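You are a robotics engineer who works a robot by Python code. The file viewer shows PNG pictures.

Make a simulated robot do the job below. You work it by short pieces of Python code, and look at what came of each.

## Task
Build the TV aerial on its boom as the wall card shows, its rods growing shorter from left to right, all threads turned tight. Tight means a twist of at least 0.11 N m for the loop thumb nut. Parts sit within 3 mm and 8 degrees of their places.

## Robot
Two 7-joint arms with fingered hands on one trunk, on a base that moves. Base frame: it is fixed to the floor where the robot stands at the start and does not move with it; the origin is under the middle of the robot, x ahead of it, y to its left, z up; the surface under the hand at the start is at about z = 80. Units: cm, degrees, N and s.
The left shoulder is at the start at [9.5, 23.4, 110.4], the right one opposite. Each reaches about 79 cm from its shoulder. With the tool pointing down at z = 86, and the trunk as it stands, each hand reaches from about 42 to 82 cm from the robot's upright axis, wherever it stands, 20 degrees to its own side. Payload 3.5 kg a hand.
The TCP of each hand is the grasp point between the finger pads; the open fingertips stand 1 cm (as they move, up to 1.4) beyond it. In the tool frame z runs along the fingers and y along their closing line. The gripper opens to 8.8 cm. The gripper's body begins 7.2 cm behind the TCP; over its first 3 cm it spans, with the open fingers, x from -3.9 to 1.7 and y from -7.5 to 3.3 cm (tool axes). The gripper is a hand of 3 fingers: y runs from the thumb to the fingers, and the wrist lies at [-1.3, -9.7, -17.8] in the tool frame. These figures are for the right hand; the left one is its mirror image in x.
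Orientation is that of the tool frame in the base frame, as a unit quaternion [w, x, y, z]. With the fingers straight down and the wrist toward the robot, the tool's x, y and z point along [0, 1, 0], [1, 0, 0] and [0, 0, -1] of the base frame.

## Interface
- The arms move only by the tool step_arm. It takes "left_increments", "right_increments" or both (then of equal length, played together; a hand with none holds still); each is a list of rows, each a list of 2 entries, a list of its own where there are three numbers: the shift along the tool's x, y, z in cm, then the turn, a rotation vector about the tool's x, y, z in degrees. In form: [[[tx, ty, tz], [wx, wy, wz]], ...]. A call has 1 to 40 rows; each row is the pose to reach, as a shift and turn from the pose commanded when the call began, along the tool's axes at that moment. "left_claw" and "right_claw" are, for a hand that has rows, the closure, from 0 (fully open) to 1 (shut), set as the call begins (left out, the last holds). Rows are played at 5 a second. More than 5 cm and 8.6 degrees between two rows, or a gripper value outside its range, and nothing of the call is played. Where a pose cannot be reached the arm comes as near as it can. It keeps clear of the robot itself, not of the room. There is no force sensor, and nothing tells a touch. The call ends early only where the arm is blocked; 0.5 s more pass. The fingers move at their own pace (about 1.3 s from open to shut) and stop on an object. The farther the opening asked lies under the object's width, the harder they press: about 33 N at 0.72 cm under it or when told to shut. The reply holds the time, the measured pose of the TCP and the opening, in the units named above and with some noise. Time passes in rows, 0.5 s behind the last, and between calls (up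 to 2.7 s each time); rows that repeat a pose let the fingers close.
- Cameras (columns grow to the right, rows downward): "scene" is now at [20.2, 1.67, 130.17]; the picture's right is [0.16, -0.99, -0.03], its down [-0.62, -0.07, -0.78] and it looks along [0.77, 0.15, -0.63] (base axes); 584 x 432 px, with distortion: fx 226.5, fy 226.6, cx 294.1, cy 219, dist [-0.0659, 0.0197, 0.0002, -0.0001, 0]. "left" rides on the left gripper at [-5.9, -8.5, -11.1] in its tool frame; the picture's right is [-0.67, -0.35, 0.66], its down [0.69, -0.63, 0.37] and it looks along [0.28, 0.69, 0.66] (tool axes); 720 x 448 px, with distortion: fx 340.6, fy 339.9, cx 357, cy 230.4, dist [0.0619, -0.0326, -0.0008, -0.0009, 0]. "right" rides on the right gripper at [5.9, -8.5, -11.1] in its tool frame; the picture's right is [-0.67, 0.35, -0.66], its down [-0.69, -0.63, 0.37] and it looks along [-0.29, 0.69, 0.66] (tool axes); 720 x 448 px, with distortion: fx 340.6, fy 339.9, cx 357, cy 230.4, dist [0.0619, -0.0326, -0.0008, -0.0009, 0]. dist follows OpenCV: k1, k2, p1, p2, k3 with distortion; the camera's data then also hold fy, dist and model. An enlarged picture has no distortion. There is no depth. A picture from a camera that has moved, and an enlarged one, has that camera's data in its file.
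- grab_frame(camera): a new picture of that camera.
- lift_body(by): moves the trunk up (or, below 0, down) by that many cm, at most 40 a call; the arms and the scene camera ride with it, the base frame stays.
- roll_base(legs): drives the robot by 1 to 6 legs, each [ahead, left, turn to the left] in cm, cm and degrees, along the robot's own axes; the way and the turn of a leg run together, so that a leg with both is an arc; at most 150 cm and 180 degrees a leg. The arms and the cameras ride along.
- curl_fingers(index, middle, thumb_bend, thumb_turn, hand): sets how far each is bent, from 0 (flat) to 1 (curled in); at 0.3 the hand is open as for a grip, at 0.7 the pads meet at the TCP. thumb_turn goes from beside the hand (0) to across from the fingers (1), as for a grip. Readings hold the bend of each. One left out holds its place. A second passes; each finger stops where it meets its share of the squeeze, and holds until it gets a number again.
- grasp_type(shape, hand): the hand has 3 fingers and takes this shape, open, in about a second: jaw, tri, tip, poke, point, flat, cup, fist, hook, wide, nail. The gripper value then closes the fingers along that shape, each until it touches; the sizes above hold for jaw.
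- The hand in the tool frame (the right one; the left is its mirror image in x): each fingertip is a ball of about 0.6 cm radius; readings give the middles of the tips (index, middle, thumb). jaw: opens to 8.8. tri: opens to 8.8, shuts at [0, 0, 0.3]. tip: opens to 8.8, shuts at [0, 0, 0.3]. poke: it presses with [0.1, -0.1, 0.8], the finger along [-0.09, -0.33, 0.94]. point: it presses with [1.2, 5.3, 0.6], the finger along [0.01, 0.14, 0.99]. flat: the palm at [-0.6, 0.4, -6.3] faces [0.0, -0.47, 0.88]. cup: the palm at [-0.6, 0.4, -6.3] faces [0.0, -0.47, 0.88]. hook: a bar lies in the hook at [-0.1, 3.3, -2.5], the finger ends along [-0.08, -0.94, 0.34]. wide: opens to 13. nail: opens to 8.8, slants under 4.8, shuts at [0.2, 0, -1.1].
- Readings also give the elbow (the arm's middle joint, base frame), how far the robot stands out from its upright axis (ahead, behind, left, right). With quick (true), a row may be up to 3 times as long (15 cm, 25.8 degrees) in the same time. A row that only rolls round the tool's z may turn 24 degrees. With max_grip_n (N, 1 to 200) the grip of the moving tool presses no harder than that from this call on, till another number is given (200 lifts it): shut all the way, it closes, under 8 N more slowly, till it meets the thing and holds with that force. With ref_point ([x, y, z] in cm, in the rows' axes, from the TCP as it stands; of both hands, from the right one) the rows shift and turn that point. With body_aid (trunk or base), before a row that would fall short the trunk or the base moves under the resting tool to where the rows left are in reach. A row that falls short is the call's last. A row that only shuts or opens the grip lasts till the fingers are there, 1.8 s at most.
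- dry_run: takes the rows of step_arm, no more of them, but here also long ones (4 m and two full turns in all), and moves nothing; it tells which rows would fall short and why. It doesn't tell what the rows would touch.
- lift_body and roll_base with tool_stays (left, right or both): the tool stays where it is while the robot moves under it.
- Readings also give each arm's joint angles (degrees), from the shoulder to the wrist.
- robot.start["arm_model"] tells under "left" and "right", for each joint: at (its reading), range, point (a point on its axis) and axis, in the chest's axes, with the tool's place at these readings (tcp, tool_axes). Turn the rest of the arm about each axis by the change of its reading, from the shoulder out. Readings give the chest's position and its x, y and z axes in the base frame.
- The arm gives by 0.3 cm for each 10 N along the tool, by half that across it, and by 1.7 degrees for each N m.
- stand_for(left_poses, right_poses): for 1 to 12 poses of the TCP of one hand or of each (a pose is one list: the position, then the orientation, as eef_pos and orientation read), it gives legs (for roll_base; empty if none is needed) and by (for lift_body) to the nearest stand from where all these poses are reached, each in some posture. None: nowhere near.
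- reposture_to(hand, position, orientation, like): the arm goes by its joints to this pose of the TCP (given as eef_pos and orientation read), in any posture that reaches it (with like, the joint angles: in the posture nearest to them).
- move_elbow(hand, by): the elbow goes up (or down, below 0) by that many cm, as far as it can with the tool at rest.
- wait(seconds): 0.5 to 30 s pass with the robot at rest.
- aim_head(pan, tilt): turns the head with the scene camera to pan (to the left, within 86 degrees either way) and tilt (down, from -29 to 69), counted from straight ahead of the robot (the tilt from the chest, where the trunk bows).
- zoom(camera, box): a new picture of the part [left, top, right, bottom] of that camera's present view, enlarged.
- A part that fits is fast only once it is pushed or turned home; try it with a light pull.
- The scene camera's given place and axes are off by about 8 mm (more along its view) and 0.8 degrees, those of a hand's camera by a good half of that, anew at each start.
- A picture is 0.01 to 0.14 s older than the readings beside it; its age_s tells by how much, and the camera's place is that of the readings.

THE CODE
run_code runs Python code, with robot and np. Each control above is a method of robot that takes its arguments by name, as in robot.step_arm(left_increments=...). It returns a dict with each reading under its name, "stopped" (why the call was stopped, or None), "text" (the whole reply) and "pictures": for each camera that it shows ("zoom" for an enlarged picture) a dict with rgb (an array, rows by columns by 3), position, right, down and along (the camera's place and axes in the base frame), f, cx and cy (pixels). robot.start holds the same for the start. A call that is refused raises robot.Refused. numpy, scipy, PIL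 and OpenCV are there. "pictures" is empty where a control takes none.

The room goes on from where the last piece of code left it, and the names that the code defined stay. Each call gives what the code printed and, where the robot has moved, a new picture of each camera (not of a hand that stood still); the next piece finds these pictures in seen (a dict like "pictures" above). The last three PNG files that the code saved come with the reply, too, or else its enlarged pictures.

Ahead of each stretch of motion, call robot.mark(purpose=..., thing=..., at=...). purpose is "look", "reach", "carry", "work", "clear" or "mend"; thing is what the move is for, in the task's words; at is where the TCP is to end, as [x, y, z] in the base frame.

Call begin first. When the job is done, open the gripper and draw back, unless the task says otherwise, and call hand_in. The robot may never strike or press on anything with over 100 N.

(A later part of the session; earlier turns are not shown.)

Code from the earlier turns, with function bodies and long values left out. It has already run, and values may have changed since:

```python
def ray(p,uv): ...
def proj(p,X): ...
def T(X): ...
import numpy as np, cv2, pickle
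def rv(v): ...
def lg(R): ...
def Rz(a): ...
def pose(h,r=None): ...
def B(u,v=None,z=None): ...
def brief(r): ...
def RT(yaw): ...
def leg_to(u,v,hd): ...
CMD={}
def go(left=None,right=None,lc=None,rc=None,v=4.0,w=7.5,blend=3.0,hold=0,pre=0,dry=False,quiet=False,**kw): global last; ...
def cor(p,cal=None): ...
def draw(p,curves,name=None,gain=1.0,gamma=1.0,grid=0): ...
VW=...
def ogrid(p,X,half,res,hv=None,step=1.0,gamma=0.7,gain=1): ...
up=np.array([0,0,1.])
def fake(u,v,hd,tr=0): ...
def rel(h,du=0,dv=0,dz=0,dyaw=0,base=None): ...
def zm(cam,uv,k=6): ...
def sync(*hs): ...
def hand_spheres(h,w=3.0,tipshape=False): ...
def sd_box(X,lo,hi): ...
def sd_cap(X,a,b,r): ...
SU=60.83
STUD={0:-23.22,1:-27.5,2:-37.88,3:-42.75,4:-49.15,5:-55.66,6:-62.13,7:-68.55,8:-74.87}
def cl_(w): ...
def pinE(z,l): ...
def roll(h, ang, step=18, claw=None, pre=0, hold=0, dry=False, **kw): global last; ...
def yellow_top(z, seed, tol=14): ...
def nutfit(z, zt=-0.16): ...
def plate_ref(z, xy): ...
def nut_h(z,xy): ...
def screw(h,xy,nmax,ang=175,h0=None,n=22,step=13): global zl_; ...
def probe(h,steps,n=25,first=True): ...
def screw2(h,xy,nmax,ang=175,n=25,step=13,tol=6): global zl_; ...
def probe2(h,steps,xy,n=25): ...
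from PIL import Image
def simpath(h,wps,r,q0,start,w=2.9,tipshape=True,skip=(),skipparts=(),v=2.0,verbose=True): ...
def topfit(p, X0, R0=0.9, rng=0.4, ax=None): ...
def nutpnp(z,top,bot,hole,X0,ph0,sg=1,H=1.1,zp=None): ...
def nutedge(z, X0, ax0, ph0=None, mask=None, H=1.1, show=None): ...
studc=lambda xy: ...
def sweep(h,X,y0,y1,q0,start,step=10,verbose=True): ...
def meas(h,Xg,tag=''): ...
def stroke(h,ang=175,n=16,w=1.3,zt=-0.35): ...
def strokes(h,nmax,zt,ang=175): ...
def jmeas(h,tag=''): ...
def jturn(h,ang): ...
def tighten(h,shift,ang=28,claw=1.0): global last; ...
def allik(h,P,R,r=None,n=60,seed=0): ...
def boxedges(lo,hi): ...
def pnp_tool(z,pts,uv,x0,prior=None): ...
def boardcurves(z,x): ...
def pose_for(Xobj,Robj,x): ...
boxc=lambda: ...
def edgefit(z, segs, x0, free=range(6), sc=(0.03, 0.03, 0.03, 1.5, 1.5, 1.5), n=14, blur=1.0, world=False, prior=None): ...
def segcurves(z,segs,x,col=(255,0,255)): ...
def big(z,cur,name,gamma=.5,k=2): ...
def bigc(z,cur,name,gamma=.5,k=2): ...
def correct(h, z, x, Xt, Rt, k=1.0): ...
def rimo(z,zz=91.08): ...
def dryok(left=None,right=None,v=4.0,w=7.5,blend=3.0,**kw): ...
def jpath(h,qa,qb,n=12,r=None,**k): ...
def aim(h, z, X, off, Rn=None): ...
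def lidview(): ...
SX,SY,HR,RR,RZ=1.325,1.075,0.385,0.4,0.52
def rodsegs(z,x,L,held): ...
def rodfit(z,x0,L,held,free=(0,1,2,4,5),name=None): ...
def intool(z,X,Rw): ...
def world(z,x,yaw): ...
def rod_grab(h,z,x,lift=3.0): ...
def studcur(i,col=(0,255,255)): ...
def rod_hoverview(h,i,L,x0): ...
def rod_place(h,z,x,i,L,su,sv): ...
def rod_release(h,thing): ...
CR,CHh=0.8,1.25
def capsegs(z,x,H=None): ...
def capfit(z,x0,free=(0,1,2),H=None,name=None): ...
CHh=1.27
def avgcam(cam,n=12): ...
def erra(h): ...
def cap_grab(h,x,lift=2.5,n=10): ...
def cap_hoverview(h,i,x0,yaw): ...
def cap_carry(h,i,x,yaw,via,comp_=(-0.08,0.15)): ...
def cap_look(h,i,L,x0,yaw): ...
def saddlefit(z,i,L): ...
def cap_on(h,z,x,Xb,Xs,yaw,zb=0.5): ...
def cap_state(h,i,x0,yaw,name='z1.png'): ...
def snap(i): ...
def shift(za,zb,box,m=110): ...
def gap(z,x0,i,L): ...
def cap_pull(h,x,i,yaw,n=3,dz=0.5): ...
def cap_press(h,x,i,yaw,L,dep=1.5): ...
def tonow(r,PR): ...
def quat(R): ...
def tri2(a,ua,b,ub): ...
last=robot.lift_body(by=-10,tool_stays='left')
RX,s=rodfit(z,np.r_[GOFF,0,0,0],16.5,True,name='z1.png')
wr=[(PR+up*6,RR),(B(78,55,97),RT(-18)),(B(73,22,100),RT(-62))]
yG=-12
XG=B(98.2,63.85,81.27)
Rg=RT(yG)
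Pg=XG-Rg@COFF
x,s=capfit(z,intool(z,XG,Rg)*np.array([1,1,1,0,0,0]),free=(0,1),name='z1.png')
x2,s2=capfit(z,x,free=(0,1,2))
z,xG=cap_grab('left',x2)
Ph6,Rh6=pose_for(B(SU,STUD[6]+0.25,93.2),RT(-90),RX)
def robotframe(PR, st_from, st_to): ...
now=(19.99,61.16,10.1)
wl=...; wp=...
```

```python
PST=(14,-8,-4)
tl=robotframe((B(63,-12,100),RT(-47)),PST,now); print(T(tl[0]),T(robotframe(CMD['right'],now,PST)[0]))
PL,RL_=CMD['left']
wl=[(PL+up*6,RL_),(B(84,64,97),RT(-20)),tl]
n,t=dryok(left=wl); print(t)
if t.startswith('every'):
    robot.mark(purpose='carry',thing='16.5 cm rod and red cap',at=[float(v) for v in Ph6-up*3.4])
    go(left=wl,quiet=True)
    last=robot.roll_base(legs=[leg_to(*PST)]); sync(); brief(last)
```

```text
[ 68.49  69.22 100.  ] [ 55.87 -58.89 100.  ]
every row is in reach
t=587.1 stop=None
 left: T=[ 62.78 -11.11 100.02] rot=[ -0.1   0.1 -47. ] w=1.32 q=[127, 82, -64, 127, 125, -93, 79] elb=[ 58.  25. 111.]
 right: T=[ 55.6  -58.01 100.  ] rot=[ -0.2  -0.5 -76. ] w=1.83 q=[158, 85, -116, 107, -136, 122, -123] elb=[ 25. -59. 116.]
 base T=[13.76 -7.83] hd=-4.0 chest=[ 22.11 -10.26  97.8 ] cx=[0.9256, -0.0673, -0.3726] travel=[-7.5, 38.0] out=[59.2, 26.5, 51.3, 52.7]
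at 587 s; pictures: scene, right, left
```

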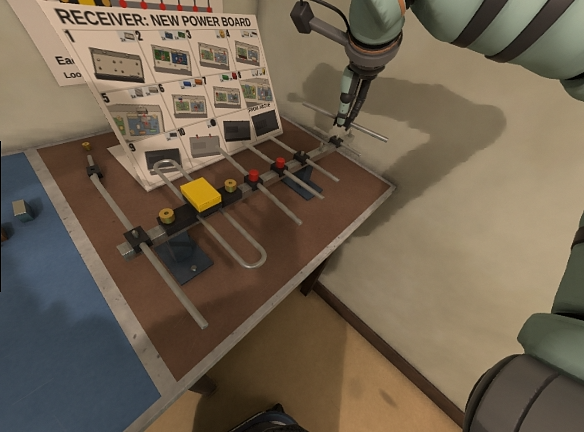

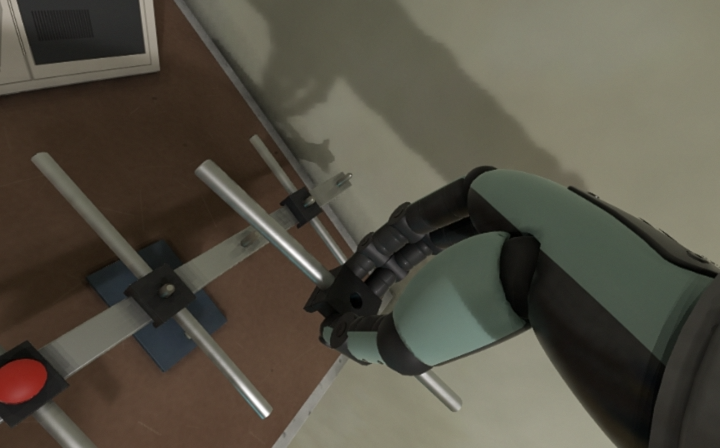

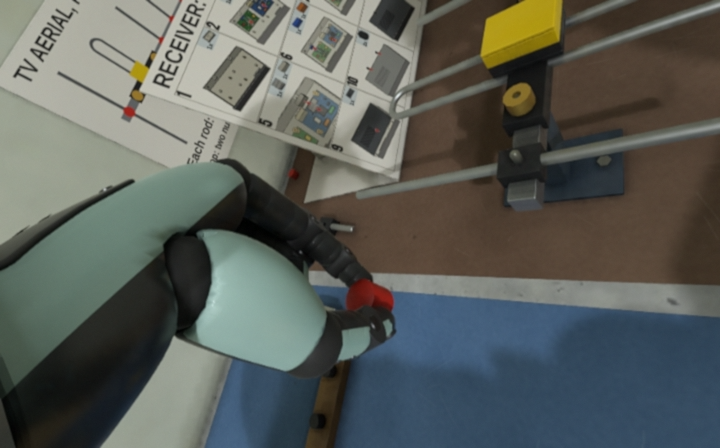

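```python
VW['LQ']=zm('left',(310,180),4); VW['SQ']=zm('scene',(230,190),2.2)
z=zm('right',(315,305),2.5); RX,s=rodfit(z,RX,16.5,True); print(RX,s)
Ph6,Rh6=pose_for(B(SU,STUD[6]+0.25,93.2),RT(-90),RX)
robot.mark(purpose='carry',thing='16.5 cm rod',at=[float(v) for v in Ph6-up*3.4])
wp=[(Ph6+up*3,Rh6),(Ph6,Rh6)]
n,t=dryok(right=wp+[(Ph6-up*3.4,Rh6)]); print(t)
if t.startswith('every'):
    go(right=wp,v=2.5,blend=1.5)
    z,RX=rod_hoverview('right',6,16.5,RX)
```

```text
Traceback (most recent call last):
  File "code260", line 2, in <module>
    z=zm('right',(315,305),2.5); RX,s=rodfit(z,RX,16.5,True); print(RX,s)
                                      ~~~~~~^^^^^^^^^^^^^^^^
  File "code197", line 18, in rodfit
    x,s=edgefit(z,rodsegs(z,x,L,held),x,free=[0,1,5],sc=(.06,.06,.03,1,1,1.5),blur=2.0,n=8)
        ~~~~~~~^^^^^^^^^^^^^^^^^^^^^^^^^^^^^^^^^^^^^^^^^^^^^^^^^^^^^^^^^^^^^^^^^^^^^^^^^^^^
  File "code172", line 7, in edgefit
    S=np.array(segs,float); free=list(free); sc=np.array(sc)[free]
ValueError: setting an array element with a sequence. The requested array has an inhomogeneous shape after 3 dimensions. The detected shape was (18, 2, 3) + inhomogeneous part.
at 587 s; pictures: 1418_zoom.png, 1419_zoom.png, 1420_zoom.png
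```

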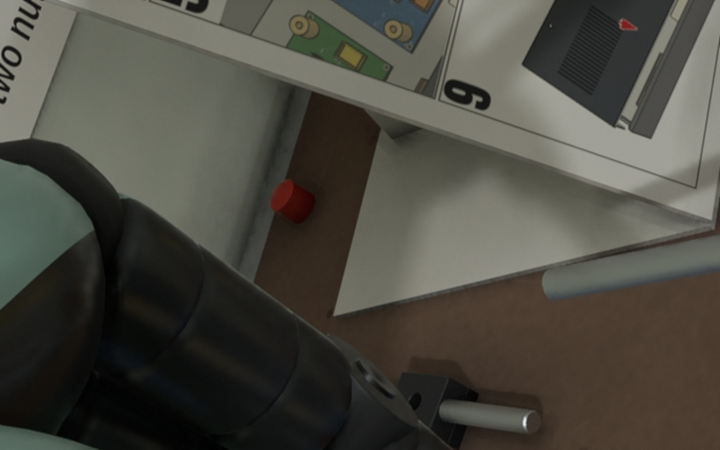

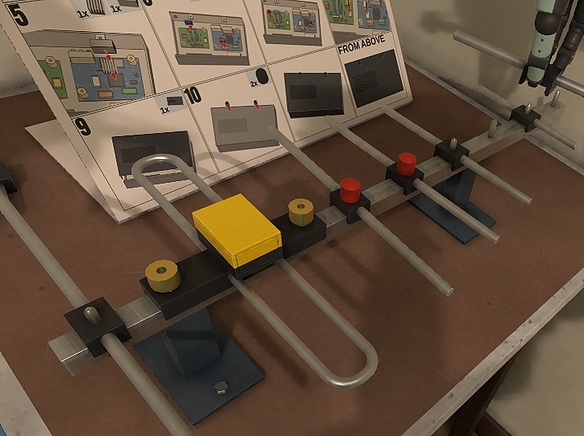

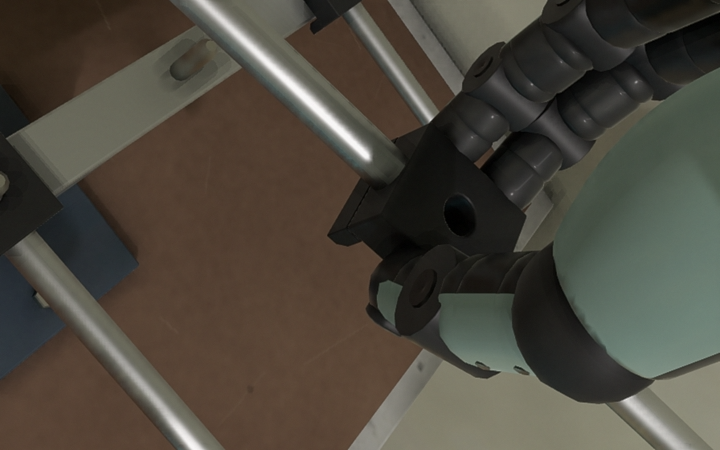

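```python
print(RZ,SX,SY,HR,CR,CHh)
for RR in (0.34,0.36,0.38,0.40,0.42,0.44,0.46):
    x_,s=rodfit(z,RX,16.5,True); print(RR,x_,round(s,2))
RR=0.4
x_,s=rodfit(z,RX,16.5,True,name='z1.png')
```

```text
0.52 1.325 1.075 0.385 0.8 1.27
0.34 [ 0.03 -0.21 -0.18  0.    2.09  0.36] 7.89
0.36 [ 0.02 -0.19 -0.17  0.    1.83  0.42] 7.82
0.38 [ 0.03 -0.2  -0.18  0.    1.53 -0.36] 7.76
0.4 [ 0.02 -0.19 -0.16  0.    1.41 -0.16] 7.86
0.42 [ 0.02 -0.19 -0.16  0.    1.34  0.1 ] 7.43
0.44 [ 0.02 -0.2  -0.17  0.    1.22 -0.81] 7.12
0.46 [ 0.02 -0.17 -0.13  0.    1.41  2.32] 7.03
at 587 s; pictures: z1.png
```

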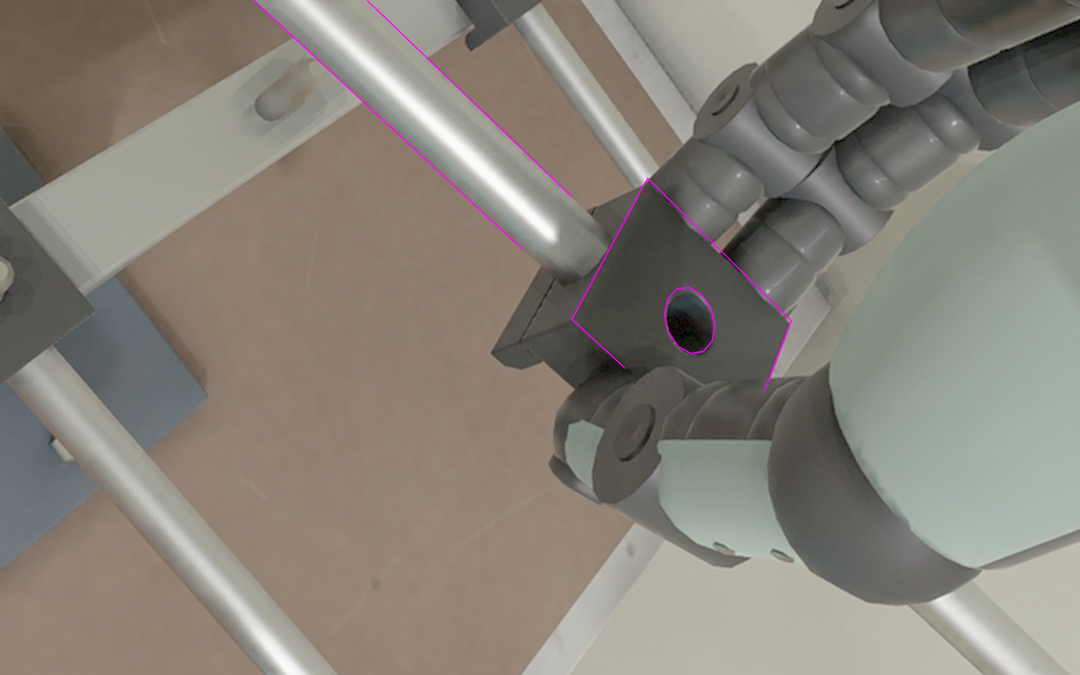

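```python
RR=0.395; RX,s=rodfit(z,x_,16.5,True); print(RX,s)
Ph6,Rh6=pose_for(B(SU,STUD[6]+0.25,93.2),RT(-90),RX)
robot.mark(purpose='carry',thing='16.5 cm rod',at=[float(v) for v in Ph6-up*3.4])
wp=[(Ph6+up*3,Rh6),(Ph6,Rh6)]
n,t=dryok(right=wp+[(Ph6-up*3.4,Rh6)]); print(t)
if t.startswith('every'):
    go(right=wp,v=2.5,blend=1.5)
    z,RX=rod_hoverview('right',6,16.5,RX)
```

```text
[ 0.03 -0.21 -0.19  0.    1.58 -0.27] 7.907026362337053
every row is in reach
t=589.7 stop=None
 left: T=[ 62.79 -11.12 100.02] rot=[ -0.1   0.1 -47. ] w=1.32 q=[128, 82, -64, 127, 125, -93, 79] elb=[ 58.  25. 111.]
 right: T=[ 60.83 -62.25  93.17] rot=[ -1.5   0.8 -90. ] w=1.65 q=[142, 75, -115, 91, -135, 116, -112] elb=[ 31. -58. 114.]
 base T=[13.77 -7.82] hd=-4.0 chest=[ 22.14 -10.29  97.79] cx=[0.9254, -0.0672, -0.373] travel=[-7.5, 38.0] out=[66.7, 26.5, 51.3, 49.7]
  err right [ 0.04 -0.16  0.16] [-0.01 -0.08  0.22]
[ 0.03 -0.19 -0.2   0.    1.47  0.38] 7.8 (array([ 60.86, -62.07,  93.35]), array([ 0.02,  0.1 , -0.34])) [ 0.03 -0.16  0.13]
at 590 s; pictures: scene, right, z1.png, z2.png
```

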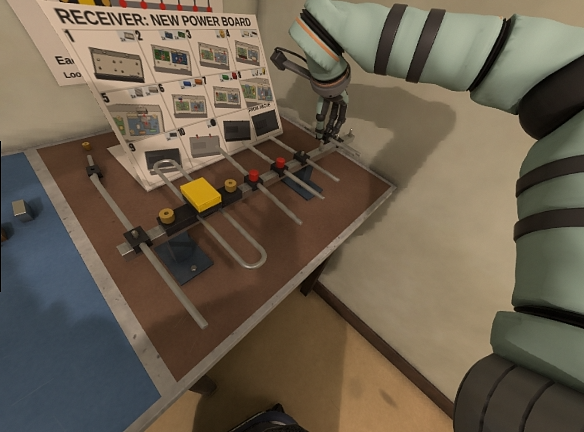

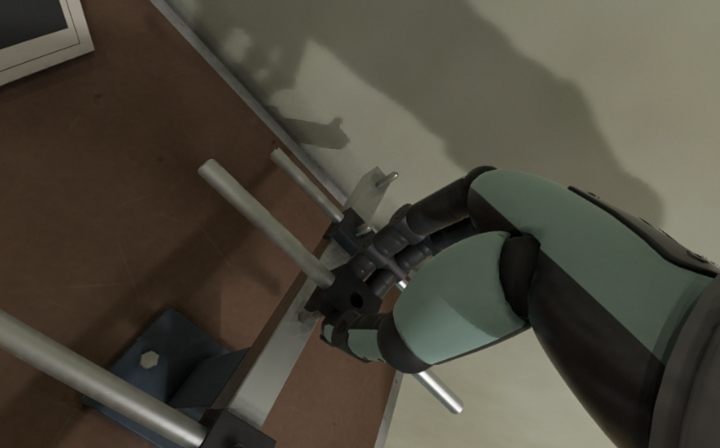

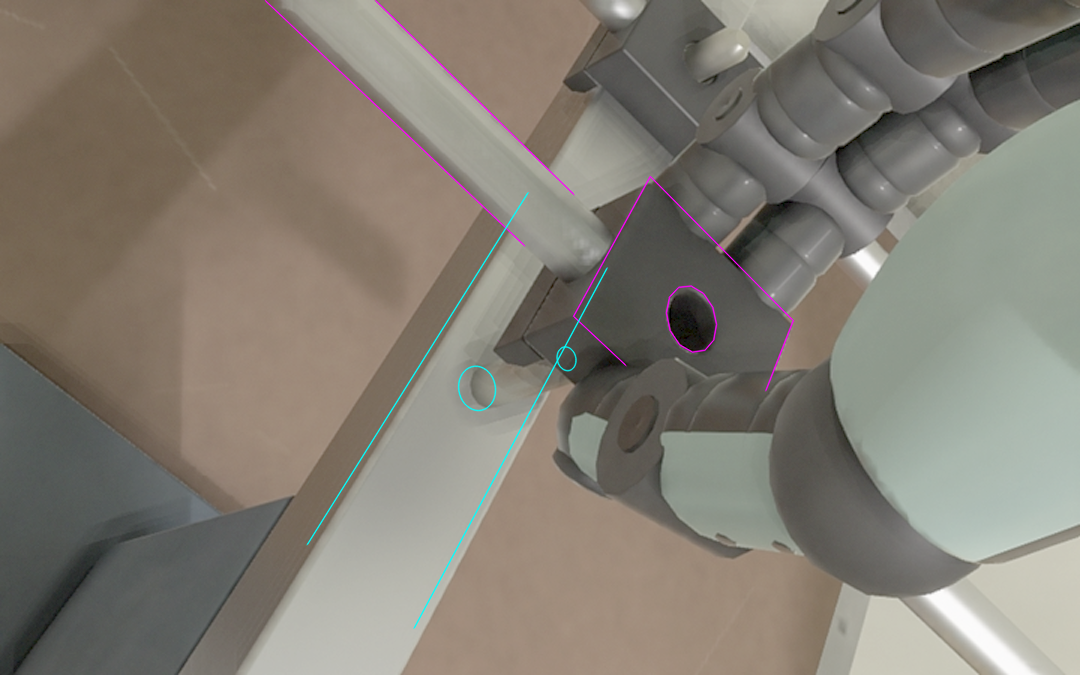

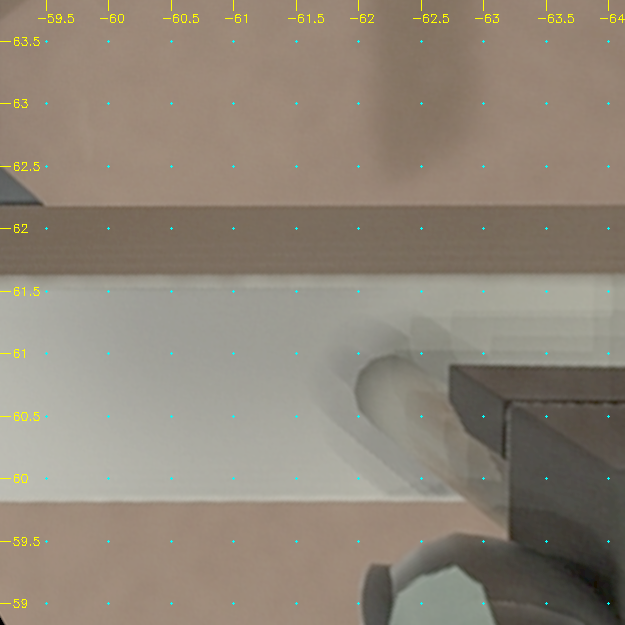

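```python
ok=rod_place('right',z,RX,6,16.5,60.71,-62.27); print(ok)
zs=zm('scene',proj(cor(dict(robot.grab_frame(camera='scene')['pictures']['scene'],cam='scene')),B(SU,STUD[6],89.5)),10); Image.fromarray(draw(zs,[],gamma=.6)).save('z2.png')
```

```text
mid [-0.08 -0.41 -0.2   0.    2.87 -1.98] (array([ 60.52, -61.94,  91.41]), array([ 0.4 , -1.45,  1.96])) [-0.04 -0.05  0.2 ]
down [ -0.14   0.1   -0.19   0.     3.71 -10.45] (array([ 60.57, -62.57,  90.12]), array([ 0.8 , -2.25, 10.54])) [ 0.07 -0.18  0.52]
True
at 593 s; pictures: scene, right, z1.png, z2.png
```

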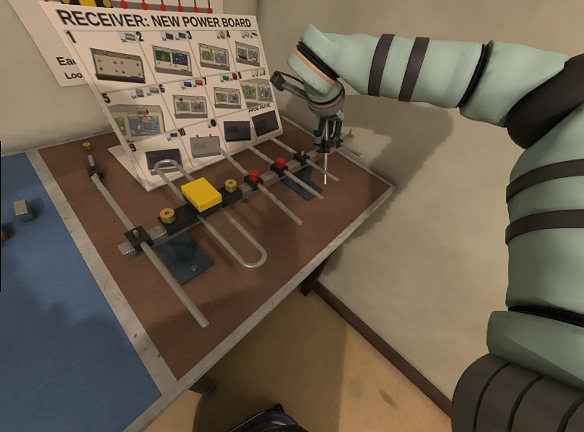

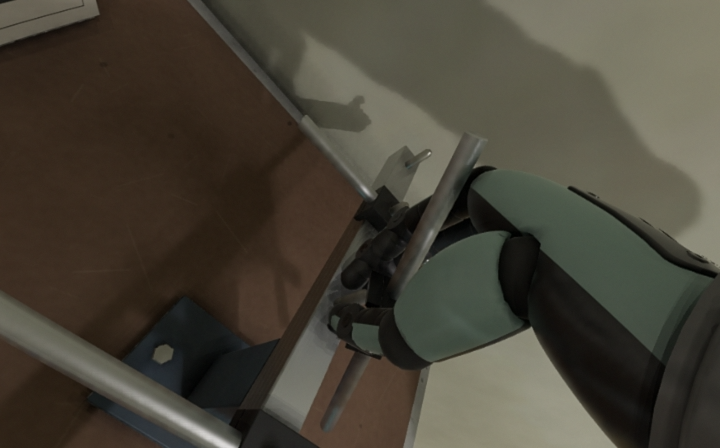

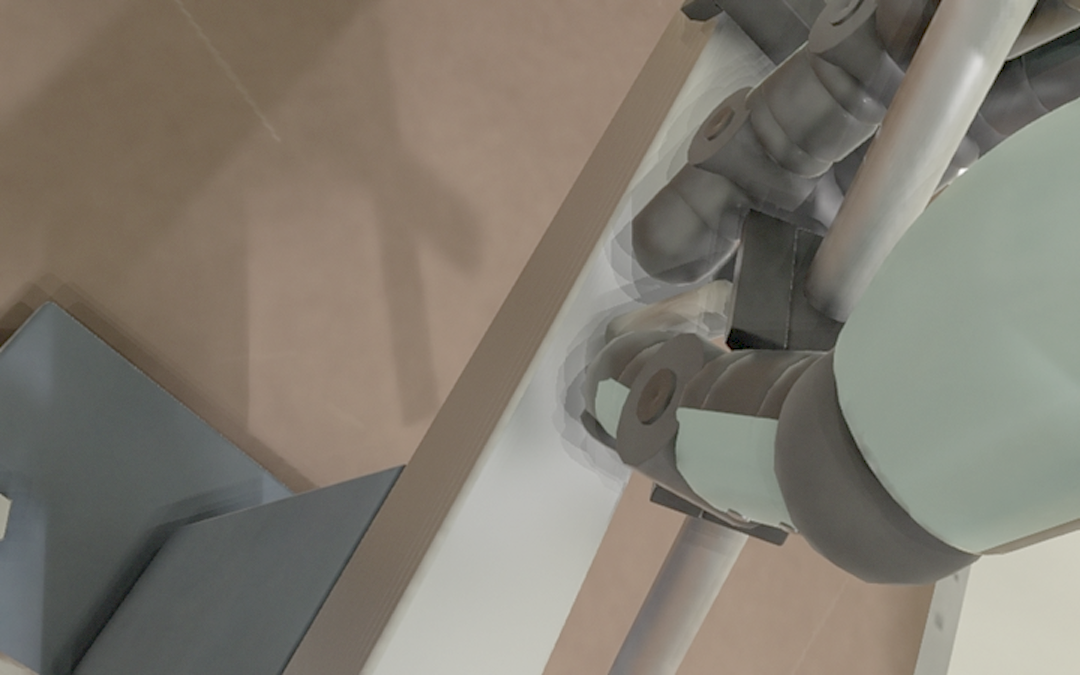

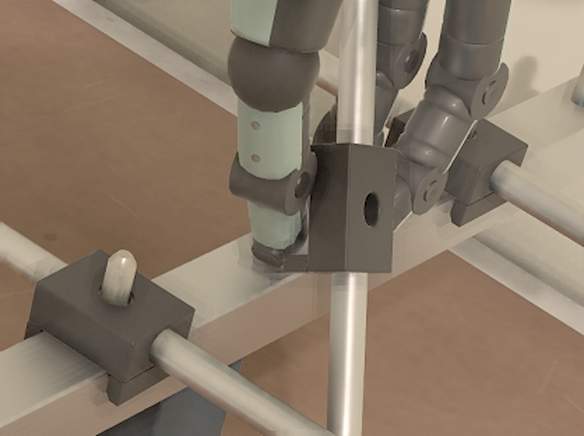

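```python
print(last['right_fingertips'],last['right_bend'],last['right_gripper_width'],T(pose('right')[0]),T(CMD['right'][0]))
VW['M1']=zm('right',(390,280),1.4); VW['M2']=zm('scene',(328,150),5); VW['M3']=zm('scene',(328,150),12); VW['M4']=zm('right',(365,305),5)
Image.fromarray(draw(VW['M1'],[],gamma=.5)).resize((1080,675)).save('z1.png')
Image.fromarray(np.hstack([draw(VW['M2'],[],gamma=.6),draw(VW['M3'],[],gamma=.5)])).save('z2.png')
Image.fromarray(draw(VW['M4'],[],gamma=.4)).resize((1080,675)).save('z3.png')
```

```text
[[0.44, 0.88, 0.22], [-0.87, 1.26, 0.36], [0.02, -1.07, 0.17]] [0.68, 0.65, 0.64, 1.0] 1.4 [ 60.73 -62.37  89.84] [ 60.64 -62.29  89.4 ]
at 593 s; pictures: z1.png, z2.png, z3.png
```

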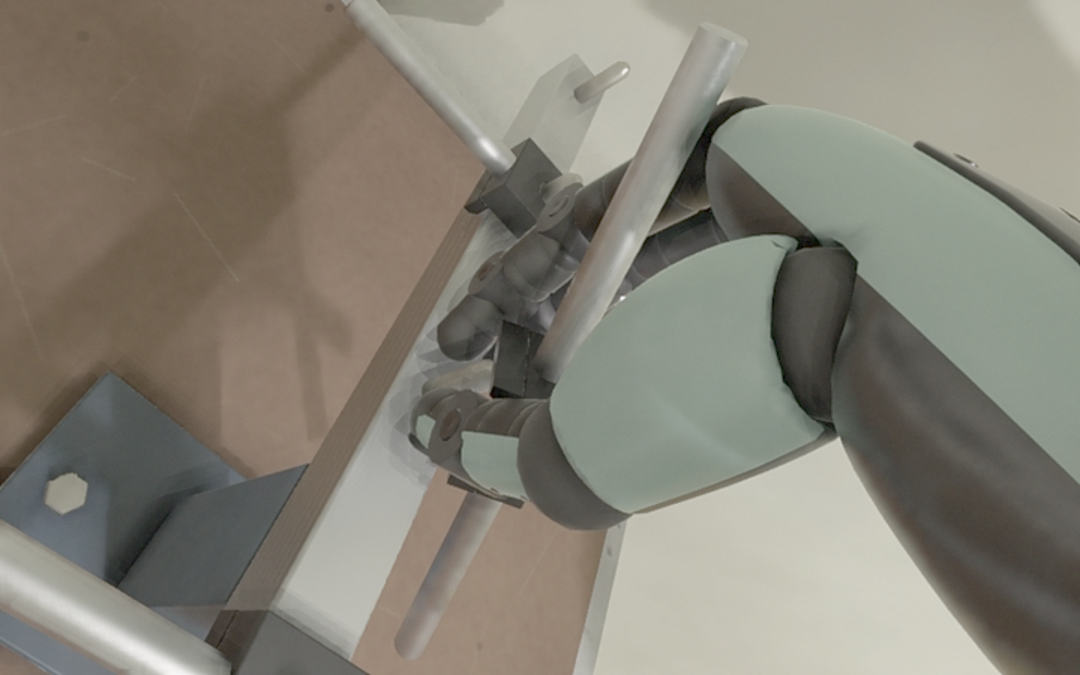

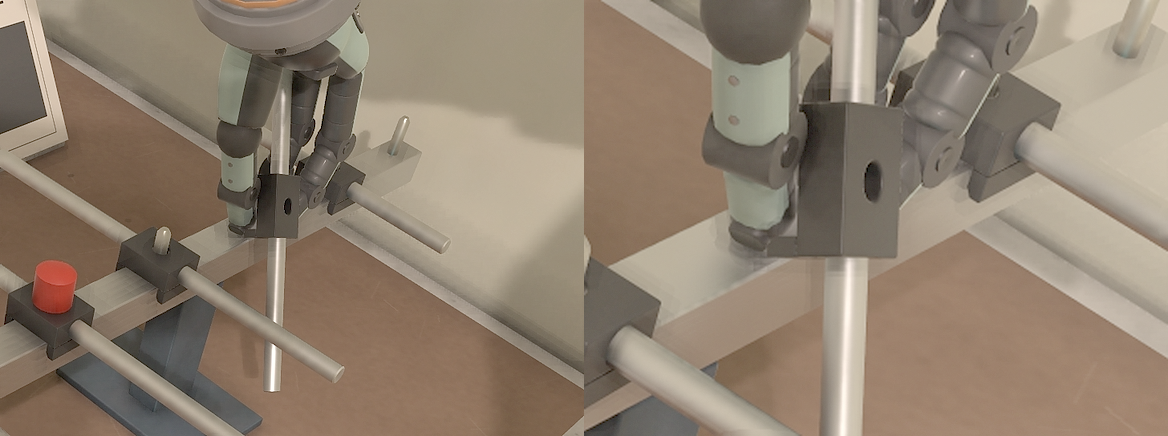

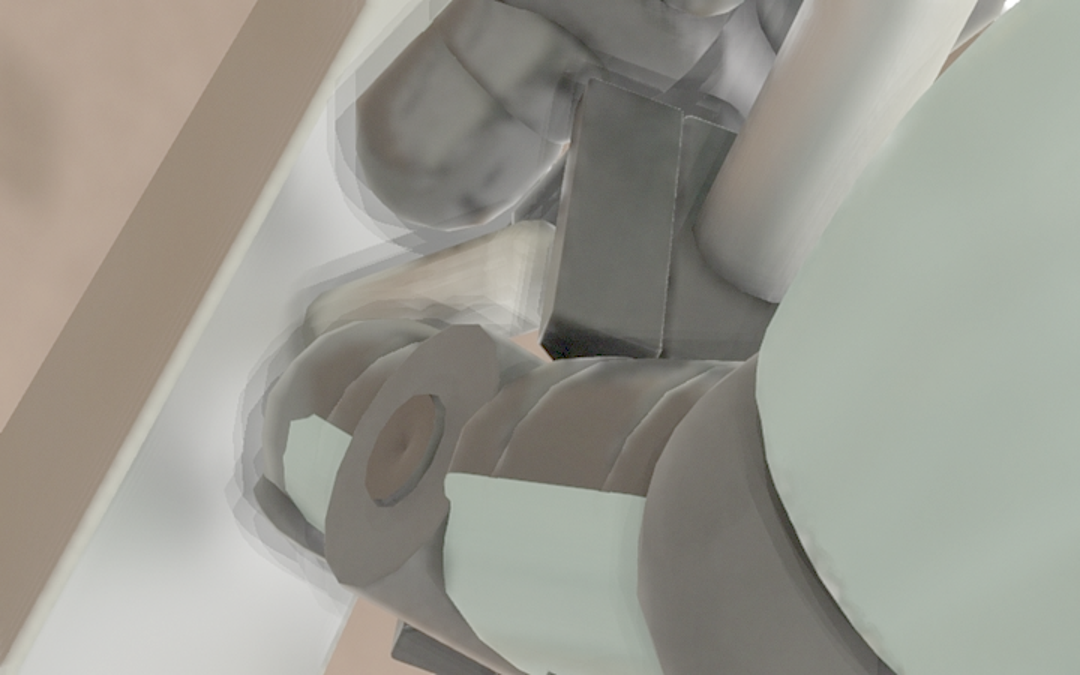

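```python
m1=cor(VW['M1']); m2=cor(VW['M2']); m3=cor(VW['M3']); m4=cor(VW['M4'])
Xlo,e=tri2(m1,(408/1.5,646/1.5),m2,(272,388)); print('low end',T(Xlo),e)
# upper end: on the right camera's ray, 16.5 cm from the low end
o,d=ray(m1,(722/1.5,36/1.5)); d=d/np.linalg.norm(d); b=(o-Xlo)@d; cc=(o-Xlo)@(o-Xlo)-16.5**2
for t in (-b-np.sqrt(b*b-cc),-b+np.sqrt(b*b-cc)): print('top end',t,T(o+d*t),proj(m2,o+d*t))
# check the scene calibration with the s5 stud tip and s8 stud tip
print(proj(m2,B(SU,STUD[5],90.9)),proj(m2,B(SU,STUD[8],90.9)))
print(proj(m1,B(SU,STUD[8],90.9))*1.5)
P,R=pose('right')
for f in last['right_fingertips']: print(T(P+R@np.array(f)),proj(m3,P+R@np.array(f)))
```

```text
low end [ 55.44 -59.65  83.95] 0.0896467699282518
top end 11.184498565777151 [ 63.75 -63.99  97.53] [271.75  -0.95]
top end 16.57912673164098 [ 62.11 -68.86  95.9 ] [352.66  31.59]
[162.24 227.23] [403.85 116.51]
[624.48  68.48]
[ 61.16 -63.25  89.61] [214.63 163.52]
[ 59.85 -63.63  89.5 ] [276.91 196.2 ]
[ 60.74 -61.3   89.67] [170.11 200.92]
at 593 s; pictures: none, as the robot has not moved
```

```python
from scipy.optimize import least_squares
L=16.5
obs=[(m1,(L/2,0,RZ),(722/1.5,36/1.5)),(m1,(-L/2,0,RZ),(408/1.5,646/1.5)),(m2,(-L/2,0,RZ),(272,388)),
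     (m3,(SX,-SY,0),(252,102)),(m3,(SX,SY,0),(318,108)),(m3,(-SX,SY,0),(313,257)),(m3,(-SX,-SY,0),(255,256)),(m3,(0,0,0),(289,183)),(m3,(SX,-SY,1.0),(213,103)),(m3,(-SX,-SY,1.0),(213,256)),
     (m4,(SX,-SY,1.6),(542/1.5,345/1.5)),(m4,(SX,SY,1.6),(575/1.5,80/1.5)),(m4,(SX,-SY,0.95),(660/1.5,357/1.5))]
def res(y):
    Rm=rv(y[3:6])@RT(-90); return np.concatenate([(proj(c,y[:3]+Rm@np.array(p))-uv)/c['f']*np.linalg.norm(y[:3]-c['position']) for c,p,uv in obs])
y0=np.r_[B(59.2,-61.8,91),lg(RT(-90)@rv([0,55,0])@RT(-90).T)]
best=None
for a in (55,-55):
    y0=np.r_[B(59.2,-61.8,91),lg(RT(-90)@rv([0,a,0])@RT(-90).T)]
    o_=least_squares(res,y0); 
    if best is None or o_.cost<best.cost: best=o_
y=best.x; Rm=rv(y[3:6])@RT(-90); print(T(y[:3]),'axes',[T(Rm[:,i]) for i in range(3)],res(y).round(2))
P,R=pose('right'); print('in tool',R.T@(y[:3]-P),(R.T@Rm).round(2))
for sx in (1,-1):
    for sy in (1,-1):
        print(sx,sy,[T(y[:3]+Rm@np.array([sx*SX,sy*SY,zz])) for zz in (0,1.0,1.6)])
for n_,f in zip(('index','middle','thumb'),last['right_fingertips']): print(n_,Rm.T@(P+R@np.array(f)-y[:3]))
print('stud tip',Rm.T@(B(60.71,-62.27,90.9)-y[:3]),'stud base',Rm.T@(B(60.71,-62.27,88.9)-y[:3]))
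```

```text
[ 59.01 -62.22  90.78] axes [array([ 0.49, -0.3 ,  0.82]), array([-0.04, -0.95, -0.32]), array([ 0.87,  0.13, -0.48])] [-0.05  0.04  0.   -0.05 -0.01  0.14  0.16 -0.03 -0.01 -0.02 -0.01 -0.04  0.02 -0.04 -0.04 -0.07 -0.02  0.01 -0.09 -0.02 -0.02 -0.11  0.05  0.07
 -0.02  0.08]
in tool [-1.74 -0.15 -0.9 ] [[ 0.47 -0.03  0.88]
 [ 0.3   0.95 -0.13]
 [-0.83  0.32  0.46]]
1 1 [array([ 59.62, -63.63,  91.52]), array([ 60.49, -63.51,  91.04]), array([ 61.02, -63.43,  90.76])]
1 -1 [array([ 59.71, -61.6 ,  92.21]), array([ 60.58, -61.47,  91.73]), array([ 61.1 , -61.4 ,  91.45])]
-1 1 [array([ 58.32, -62.85,  89.36]), array([ 59.19, -62.72,  88.88]), array([ 59.71, -62.65,  88.59])]
-1 -1 [array([ 58.4 , -60.81,  90.04]), array([ 59.27, -60.69,  89.56]), array([ 59.79, -60.61,  89.28])]
index [0.41 1.27 2.3 ]
middle [-0.22  1.71  1.16]
thumb [-0.33 -0.58  2.15]
stud tip [ 0.95 -0.06  1.41] stud base [-0.69  0.58  2.37]
at 593 s; pictures: none, as the robot has not moved
```

```python
robot.mark(purpose='mend',thing='16.5 cm rod',at=[float(v) for v in CMD['right'][0]+up*1.2])
go(right=[rel('right',dz=1.1)],v=0.3,quiet=True)
print(last['right_fingertips'],last['right_bend'],last['right_gripper_width'],T(pose('right')[0]),T(CMD['right'][0]))
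def shots():
    a=zm('right',(390,280),1.4); b=zm('scene',(328,150),5); c_=zm('scene',(328,150),12)
    Image.fromarray(draw(a,[],gamma=.5)).resize((1080,675)).save('z1.png'); Image.fromarray(np.hstack([draw(b,[],gamma=.6),draw(c_,[],gamma=.5)])).save('z2.png'); return a,b,c_
a_,b_,c_=shots()
```

```text
[[0.5, 1.39, 0.33], [-0.91, 1.48, 0.44], [-0.02, -1.53, 0.25]] [0.63, 0.63, 0.63, 1.0] 1.55 [ 60.65 -62.42  90.59] [ 60.64 -62.29  90.5 ]
at 594 s; pictures: scene, right, z1.png, z2.png
```

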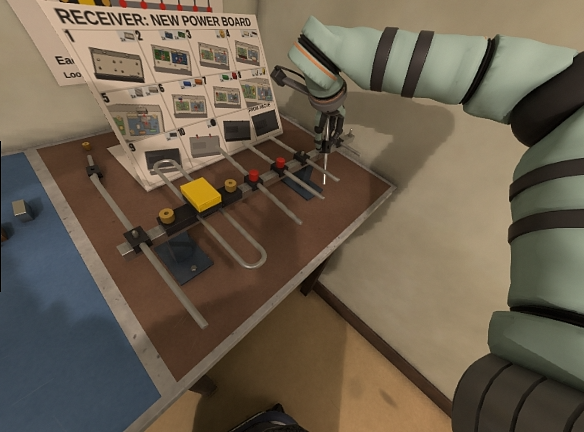

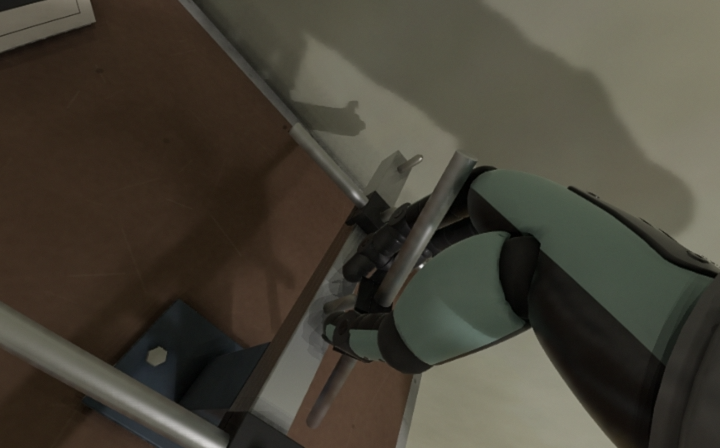

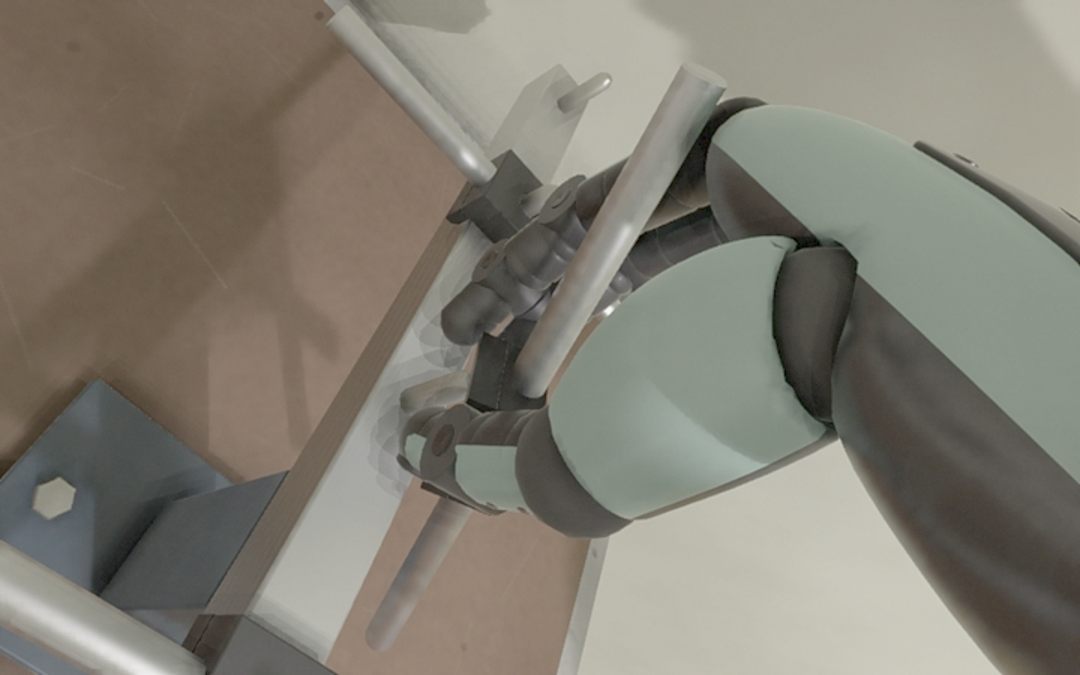

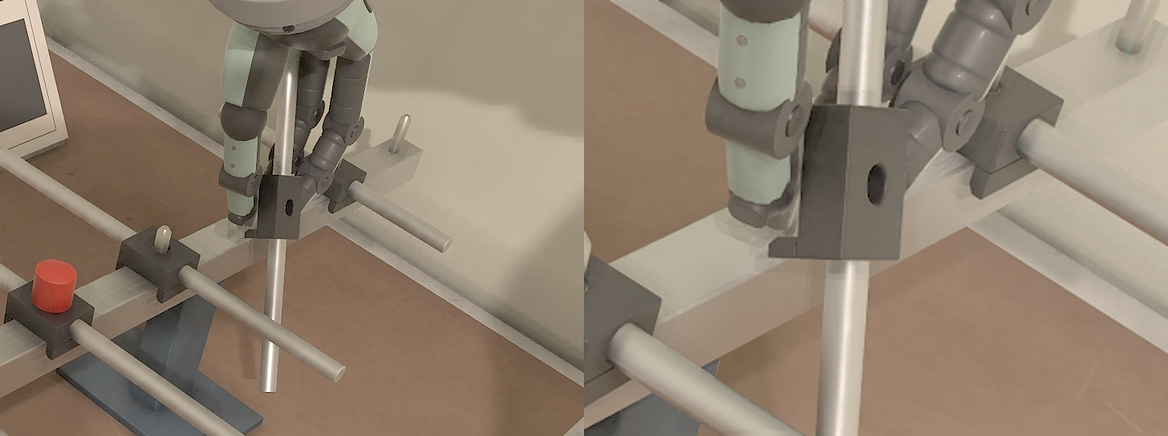

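```python
def hangfit(obs,y0):
    def res(y):
        Rm=rv(y[3:6])@RT(-90); return np.concatenate([(proj(c,y[:3]+Rm@np.array(p))-uv)/c['f']*np.linalg.norm(y[:3]-c['position']) for c,p,uv in obs])
    y=least_squares(res,y0).x; Rm=rv(y[3:6])@RT(-90); print(T(y[:3]),'axes',[T(Rm[:,i]) for i in range(3)],'res',np.abs(res(y)).max().round(2))
    P,R=pose('right'); print('in tool',R.T@(y[:3]-P),(R.T@Rm).round(2).tolist())
    for n_,f in zip(('index','middle','thumb'),last['right_fingertips']): print(n_,Rm.T@(P+R@np.array(f)-y[:3]))
    print('stud tip',Rm.T@(B(60.75,-62.25,90.9)-y[:3])); return y,Rm
def rodsd(X,y,Rm,L=16.5):
    p=(X-y[:3])@Rm
    d=np.minimum(sd_box(p,(-SX,-SY,0),(SX,SY,1.0)),np.minimum(sd_box(p,(0.9,-SY,0),(SX,SY,1.6)),sd_box(p,(-SX,-SY,0),(-0.9,SY,1.6))))
    return d,sd_cap(p,(-L/2,0,RZ),(L/2,0,RZ),0.4)
def handgap(P,R,w,y,Rm):
    C,r_,nm=hand_spheres('right',w,False); d1,d2=rodsd(P+C@R.T,y,Rm); o1={};o2={}
    for n_,a,b in zip(nm,d1-r_,d2-r_): o1[n_]=min(o1.get(n_,9),round(float(a),2)); o2[n_]=min(o2.get(n_,9),round(float(b),2))
    return {k:v for k,v in o1.items() if v<0.8},{k:v for k,v in o2.items() if v<1.0}
def rodcur(y,Rm,L=16.5):
    f=lambda ps:np.array([y[:3]+Rm@np.array(p,float) for p in ps]); g=(0,255,0)
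    return [(f([(SX,SY,0),(-SX,SY,0),(-SX,-SY,0),(SX,-SY,0),(SX,SY,0)]),g),(f([(SX,-SY,0),(SX,-SY,1.6),(0.9,-SY,1.6),(0.9,-SY,1),(-0.9,-SY,1),(-0.9,-SY,1.6),(-SX,-SY,1.6),(-SX,-SY,0)]),g),(f([(SX,-SY,1.6),(SX,SY,1.6),(SX,SY,0)]),g),(f([(-L/2,0,RZ),(L/2,0,RZ)]),(255,0,255))]
m1,m2,m3=cor(a_),cor(b_),cor(c_)
obs=[(m1,(L/2,0,RZ),(704/1.5,76/1.5)),(m1,(-L/2,0,RZ),(379/1.5,638/1.5)),(m2,(-L/2,0,RZ),(268,389)),
     (m3,(SX,-SY,0),(267,106)),(m3,(SX,SY,0),(325,110)),(m3,(-SX,SY,0),(316,259)),(m3,(-SX,-SY,0),(260,259)),(m3,(0,0,0),(293,185)),(m3,(SX,-SY,1.0),(228,106)),(m3,(-SX,-SY,1.6),(186,257)),
     (m1,(SX,-SY,1.6),(467/1.5,403/1.5)),(m1,(SX,SY,1.6),(484/1.5,334/1.5))]
y,Rm=hangfit(obs,y)
print(handgap(*pose('right'),1.7,y,Rm))
m4=zm('right',(355,305),5); bigc(m4,rodcur(y,Rm),'z1.png',k=1.5,gamma=.4)
m5=zm('scene',(328,150),22); bigc(m5,rodcur(y,Rm)+studcur(6),'z2.png',k=1.5,gamma=.45)
```

```text
[ 58.92 -62.23  90.61] axes [array([ 0.46, -0.3 ,  0.84]), array([ 0.01, -0.94, -0.34]), array([ 0.89,  0.16, -0.43])] res 0.23
in tool [-1.73 -0.2   0.03] [[0.44, 0.01, 0.9], [0.29, 0.94, -0.16], [-0.85, 0.33, 0.41]]
index [1.19 1.63 1.88]
middle [0.5  1.73 0.64]
thumb [ 0.17 -1.16  1.84]
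stud tip [ 1.09 -0.07  1.5 ]
({'indextip': 0.05, 'index': 0.58, 'middletip': -0.05, 'middle': 0.1, 'thumbtip': 0.02, 'thumb': 0.68}, {'indextip': 0.77, 'index': -0.31, 'middletip': 0.64, 'middle': 0.68, 'thumbtip': 0.69, 'palm': 0.42})
at 594 s; pictures: z1.png, z2.png
```

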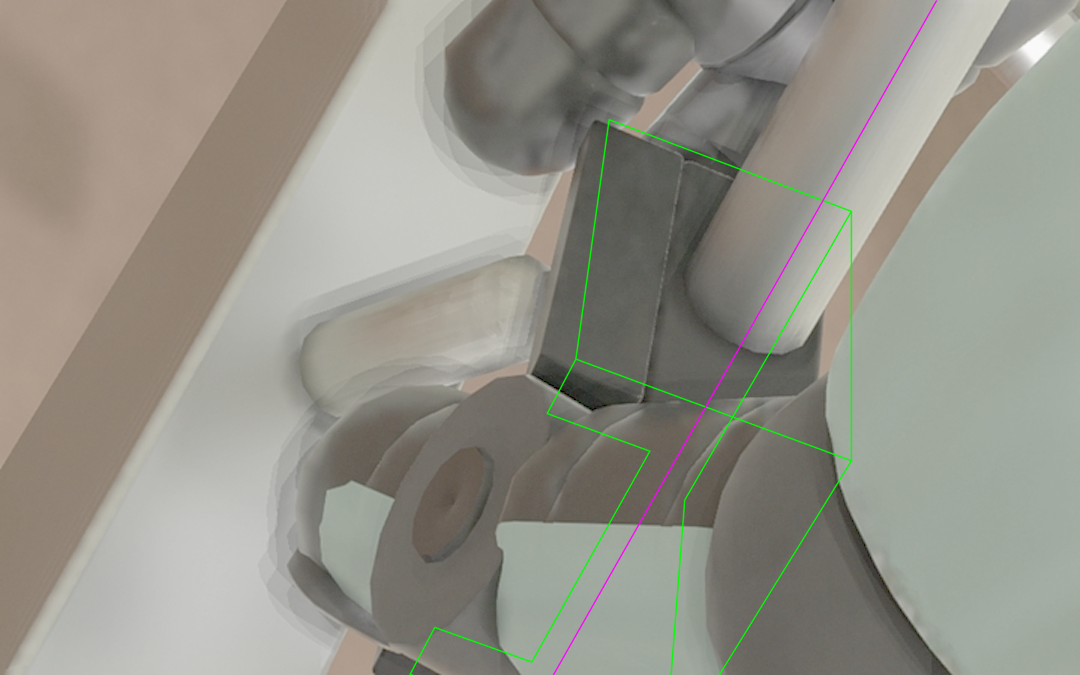

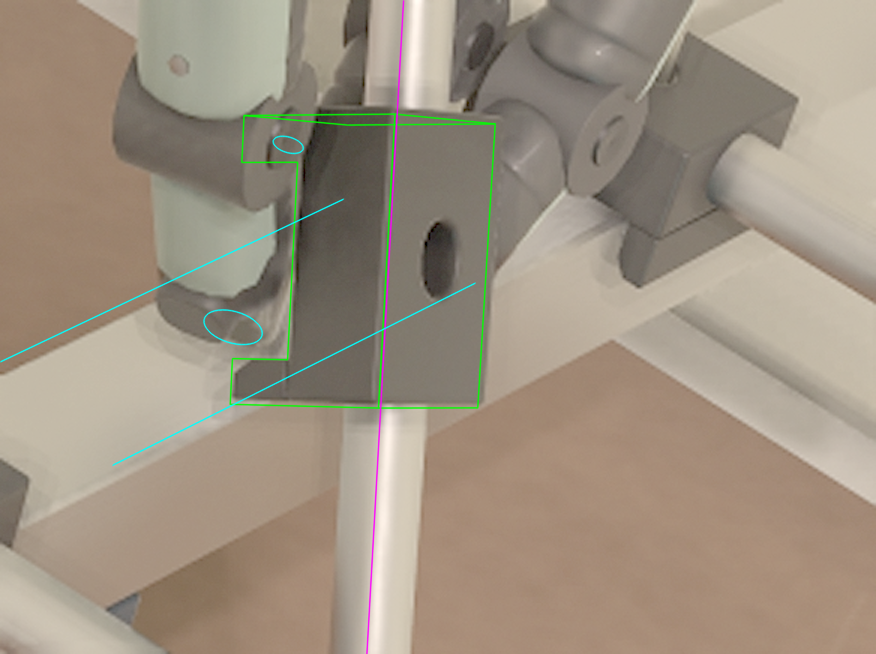

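```python
go(right=[rel('right',dz=0.01)],rc=cl_(3.4),pre=2,quiet=True)
print(last['right_fingertips'],last['right_gripper_width'],T(pose('right')[0]))
a_,b_,c_=shots()
```

```text
[[0.46, 2.29, 0.3], [-0.98, 2.31, 0.42], [-0.04, -2.35, 0.21]] 3.28 [ 60.64 -62.55  90.64]
at 595 s; pictures: scene, right, z1.png, z2.png
```

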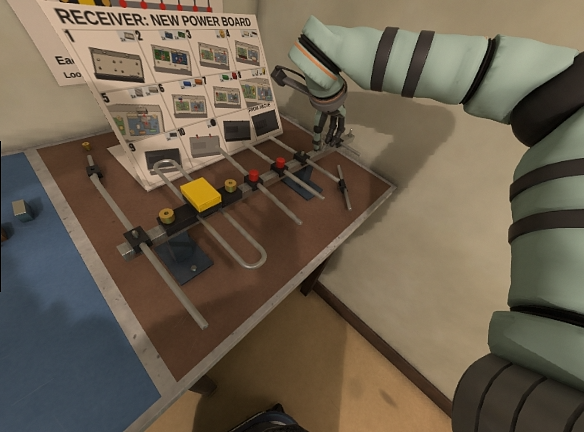

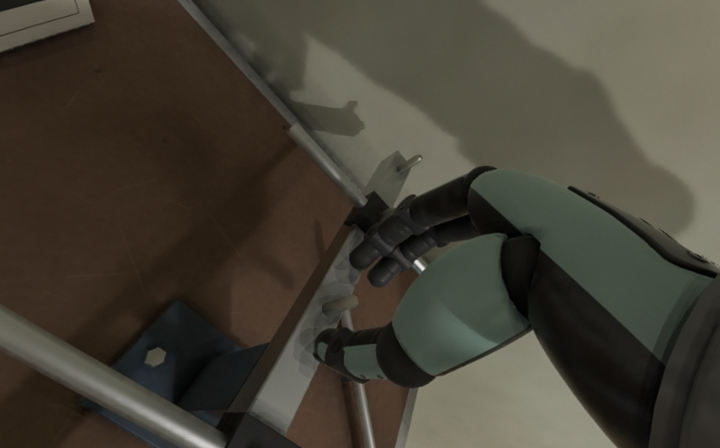

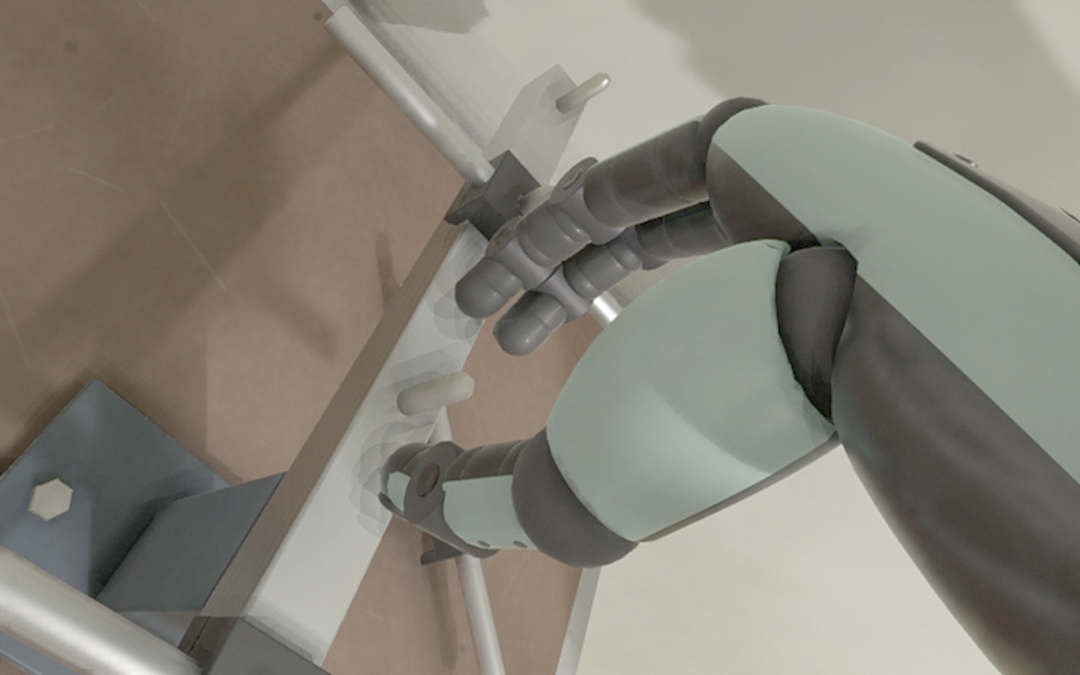

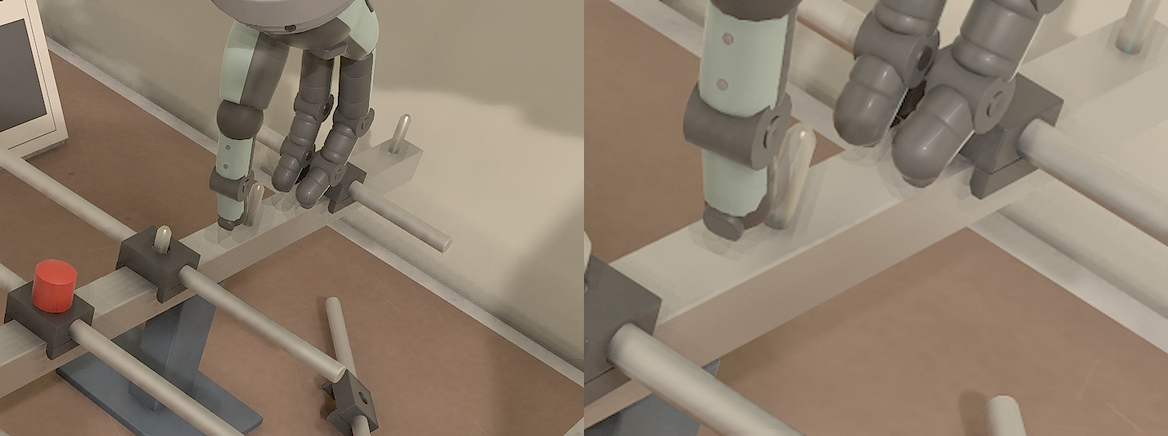

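```python
zs=zm('scene',(342,186),6); VW['M6']=zs
Image.fromarray(ogrid(cor(zs),B(53,-62,81.1),11,0.03,hv=11,step=1)).save('z1.png')
zr=zm('right',(350,370),3); VW['M7']=zr
Image.fromarray(draw(zs,[],gamma=.6)).resize((1168,872)).save('z2.png')
Image.fromarray(ogrid(cor(zr),B(53,-62,81.1),11,0.03,hv=11,step=1)).save('z3.png')
```

```text
at 596 s; pictures: z1.png, z2.png, z3.png
```

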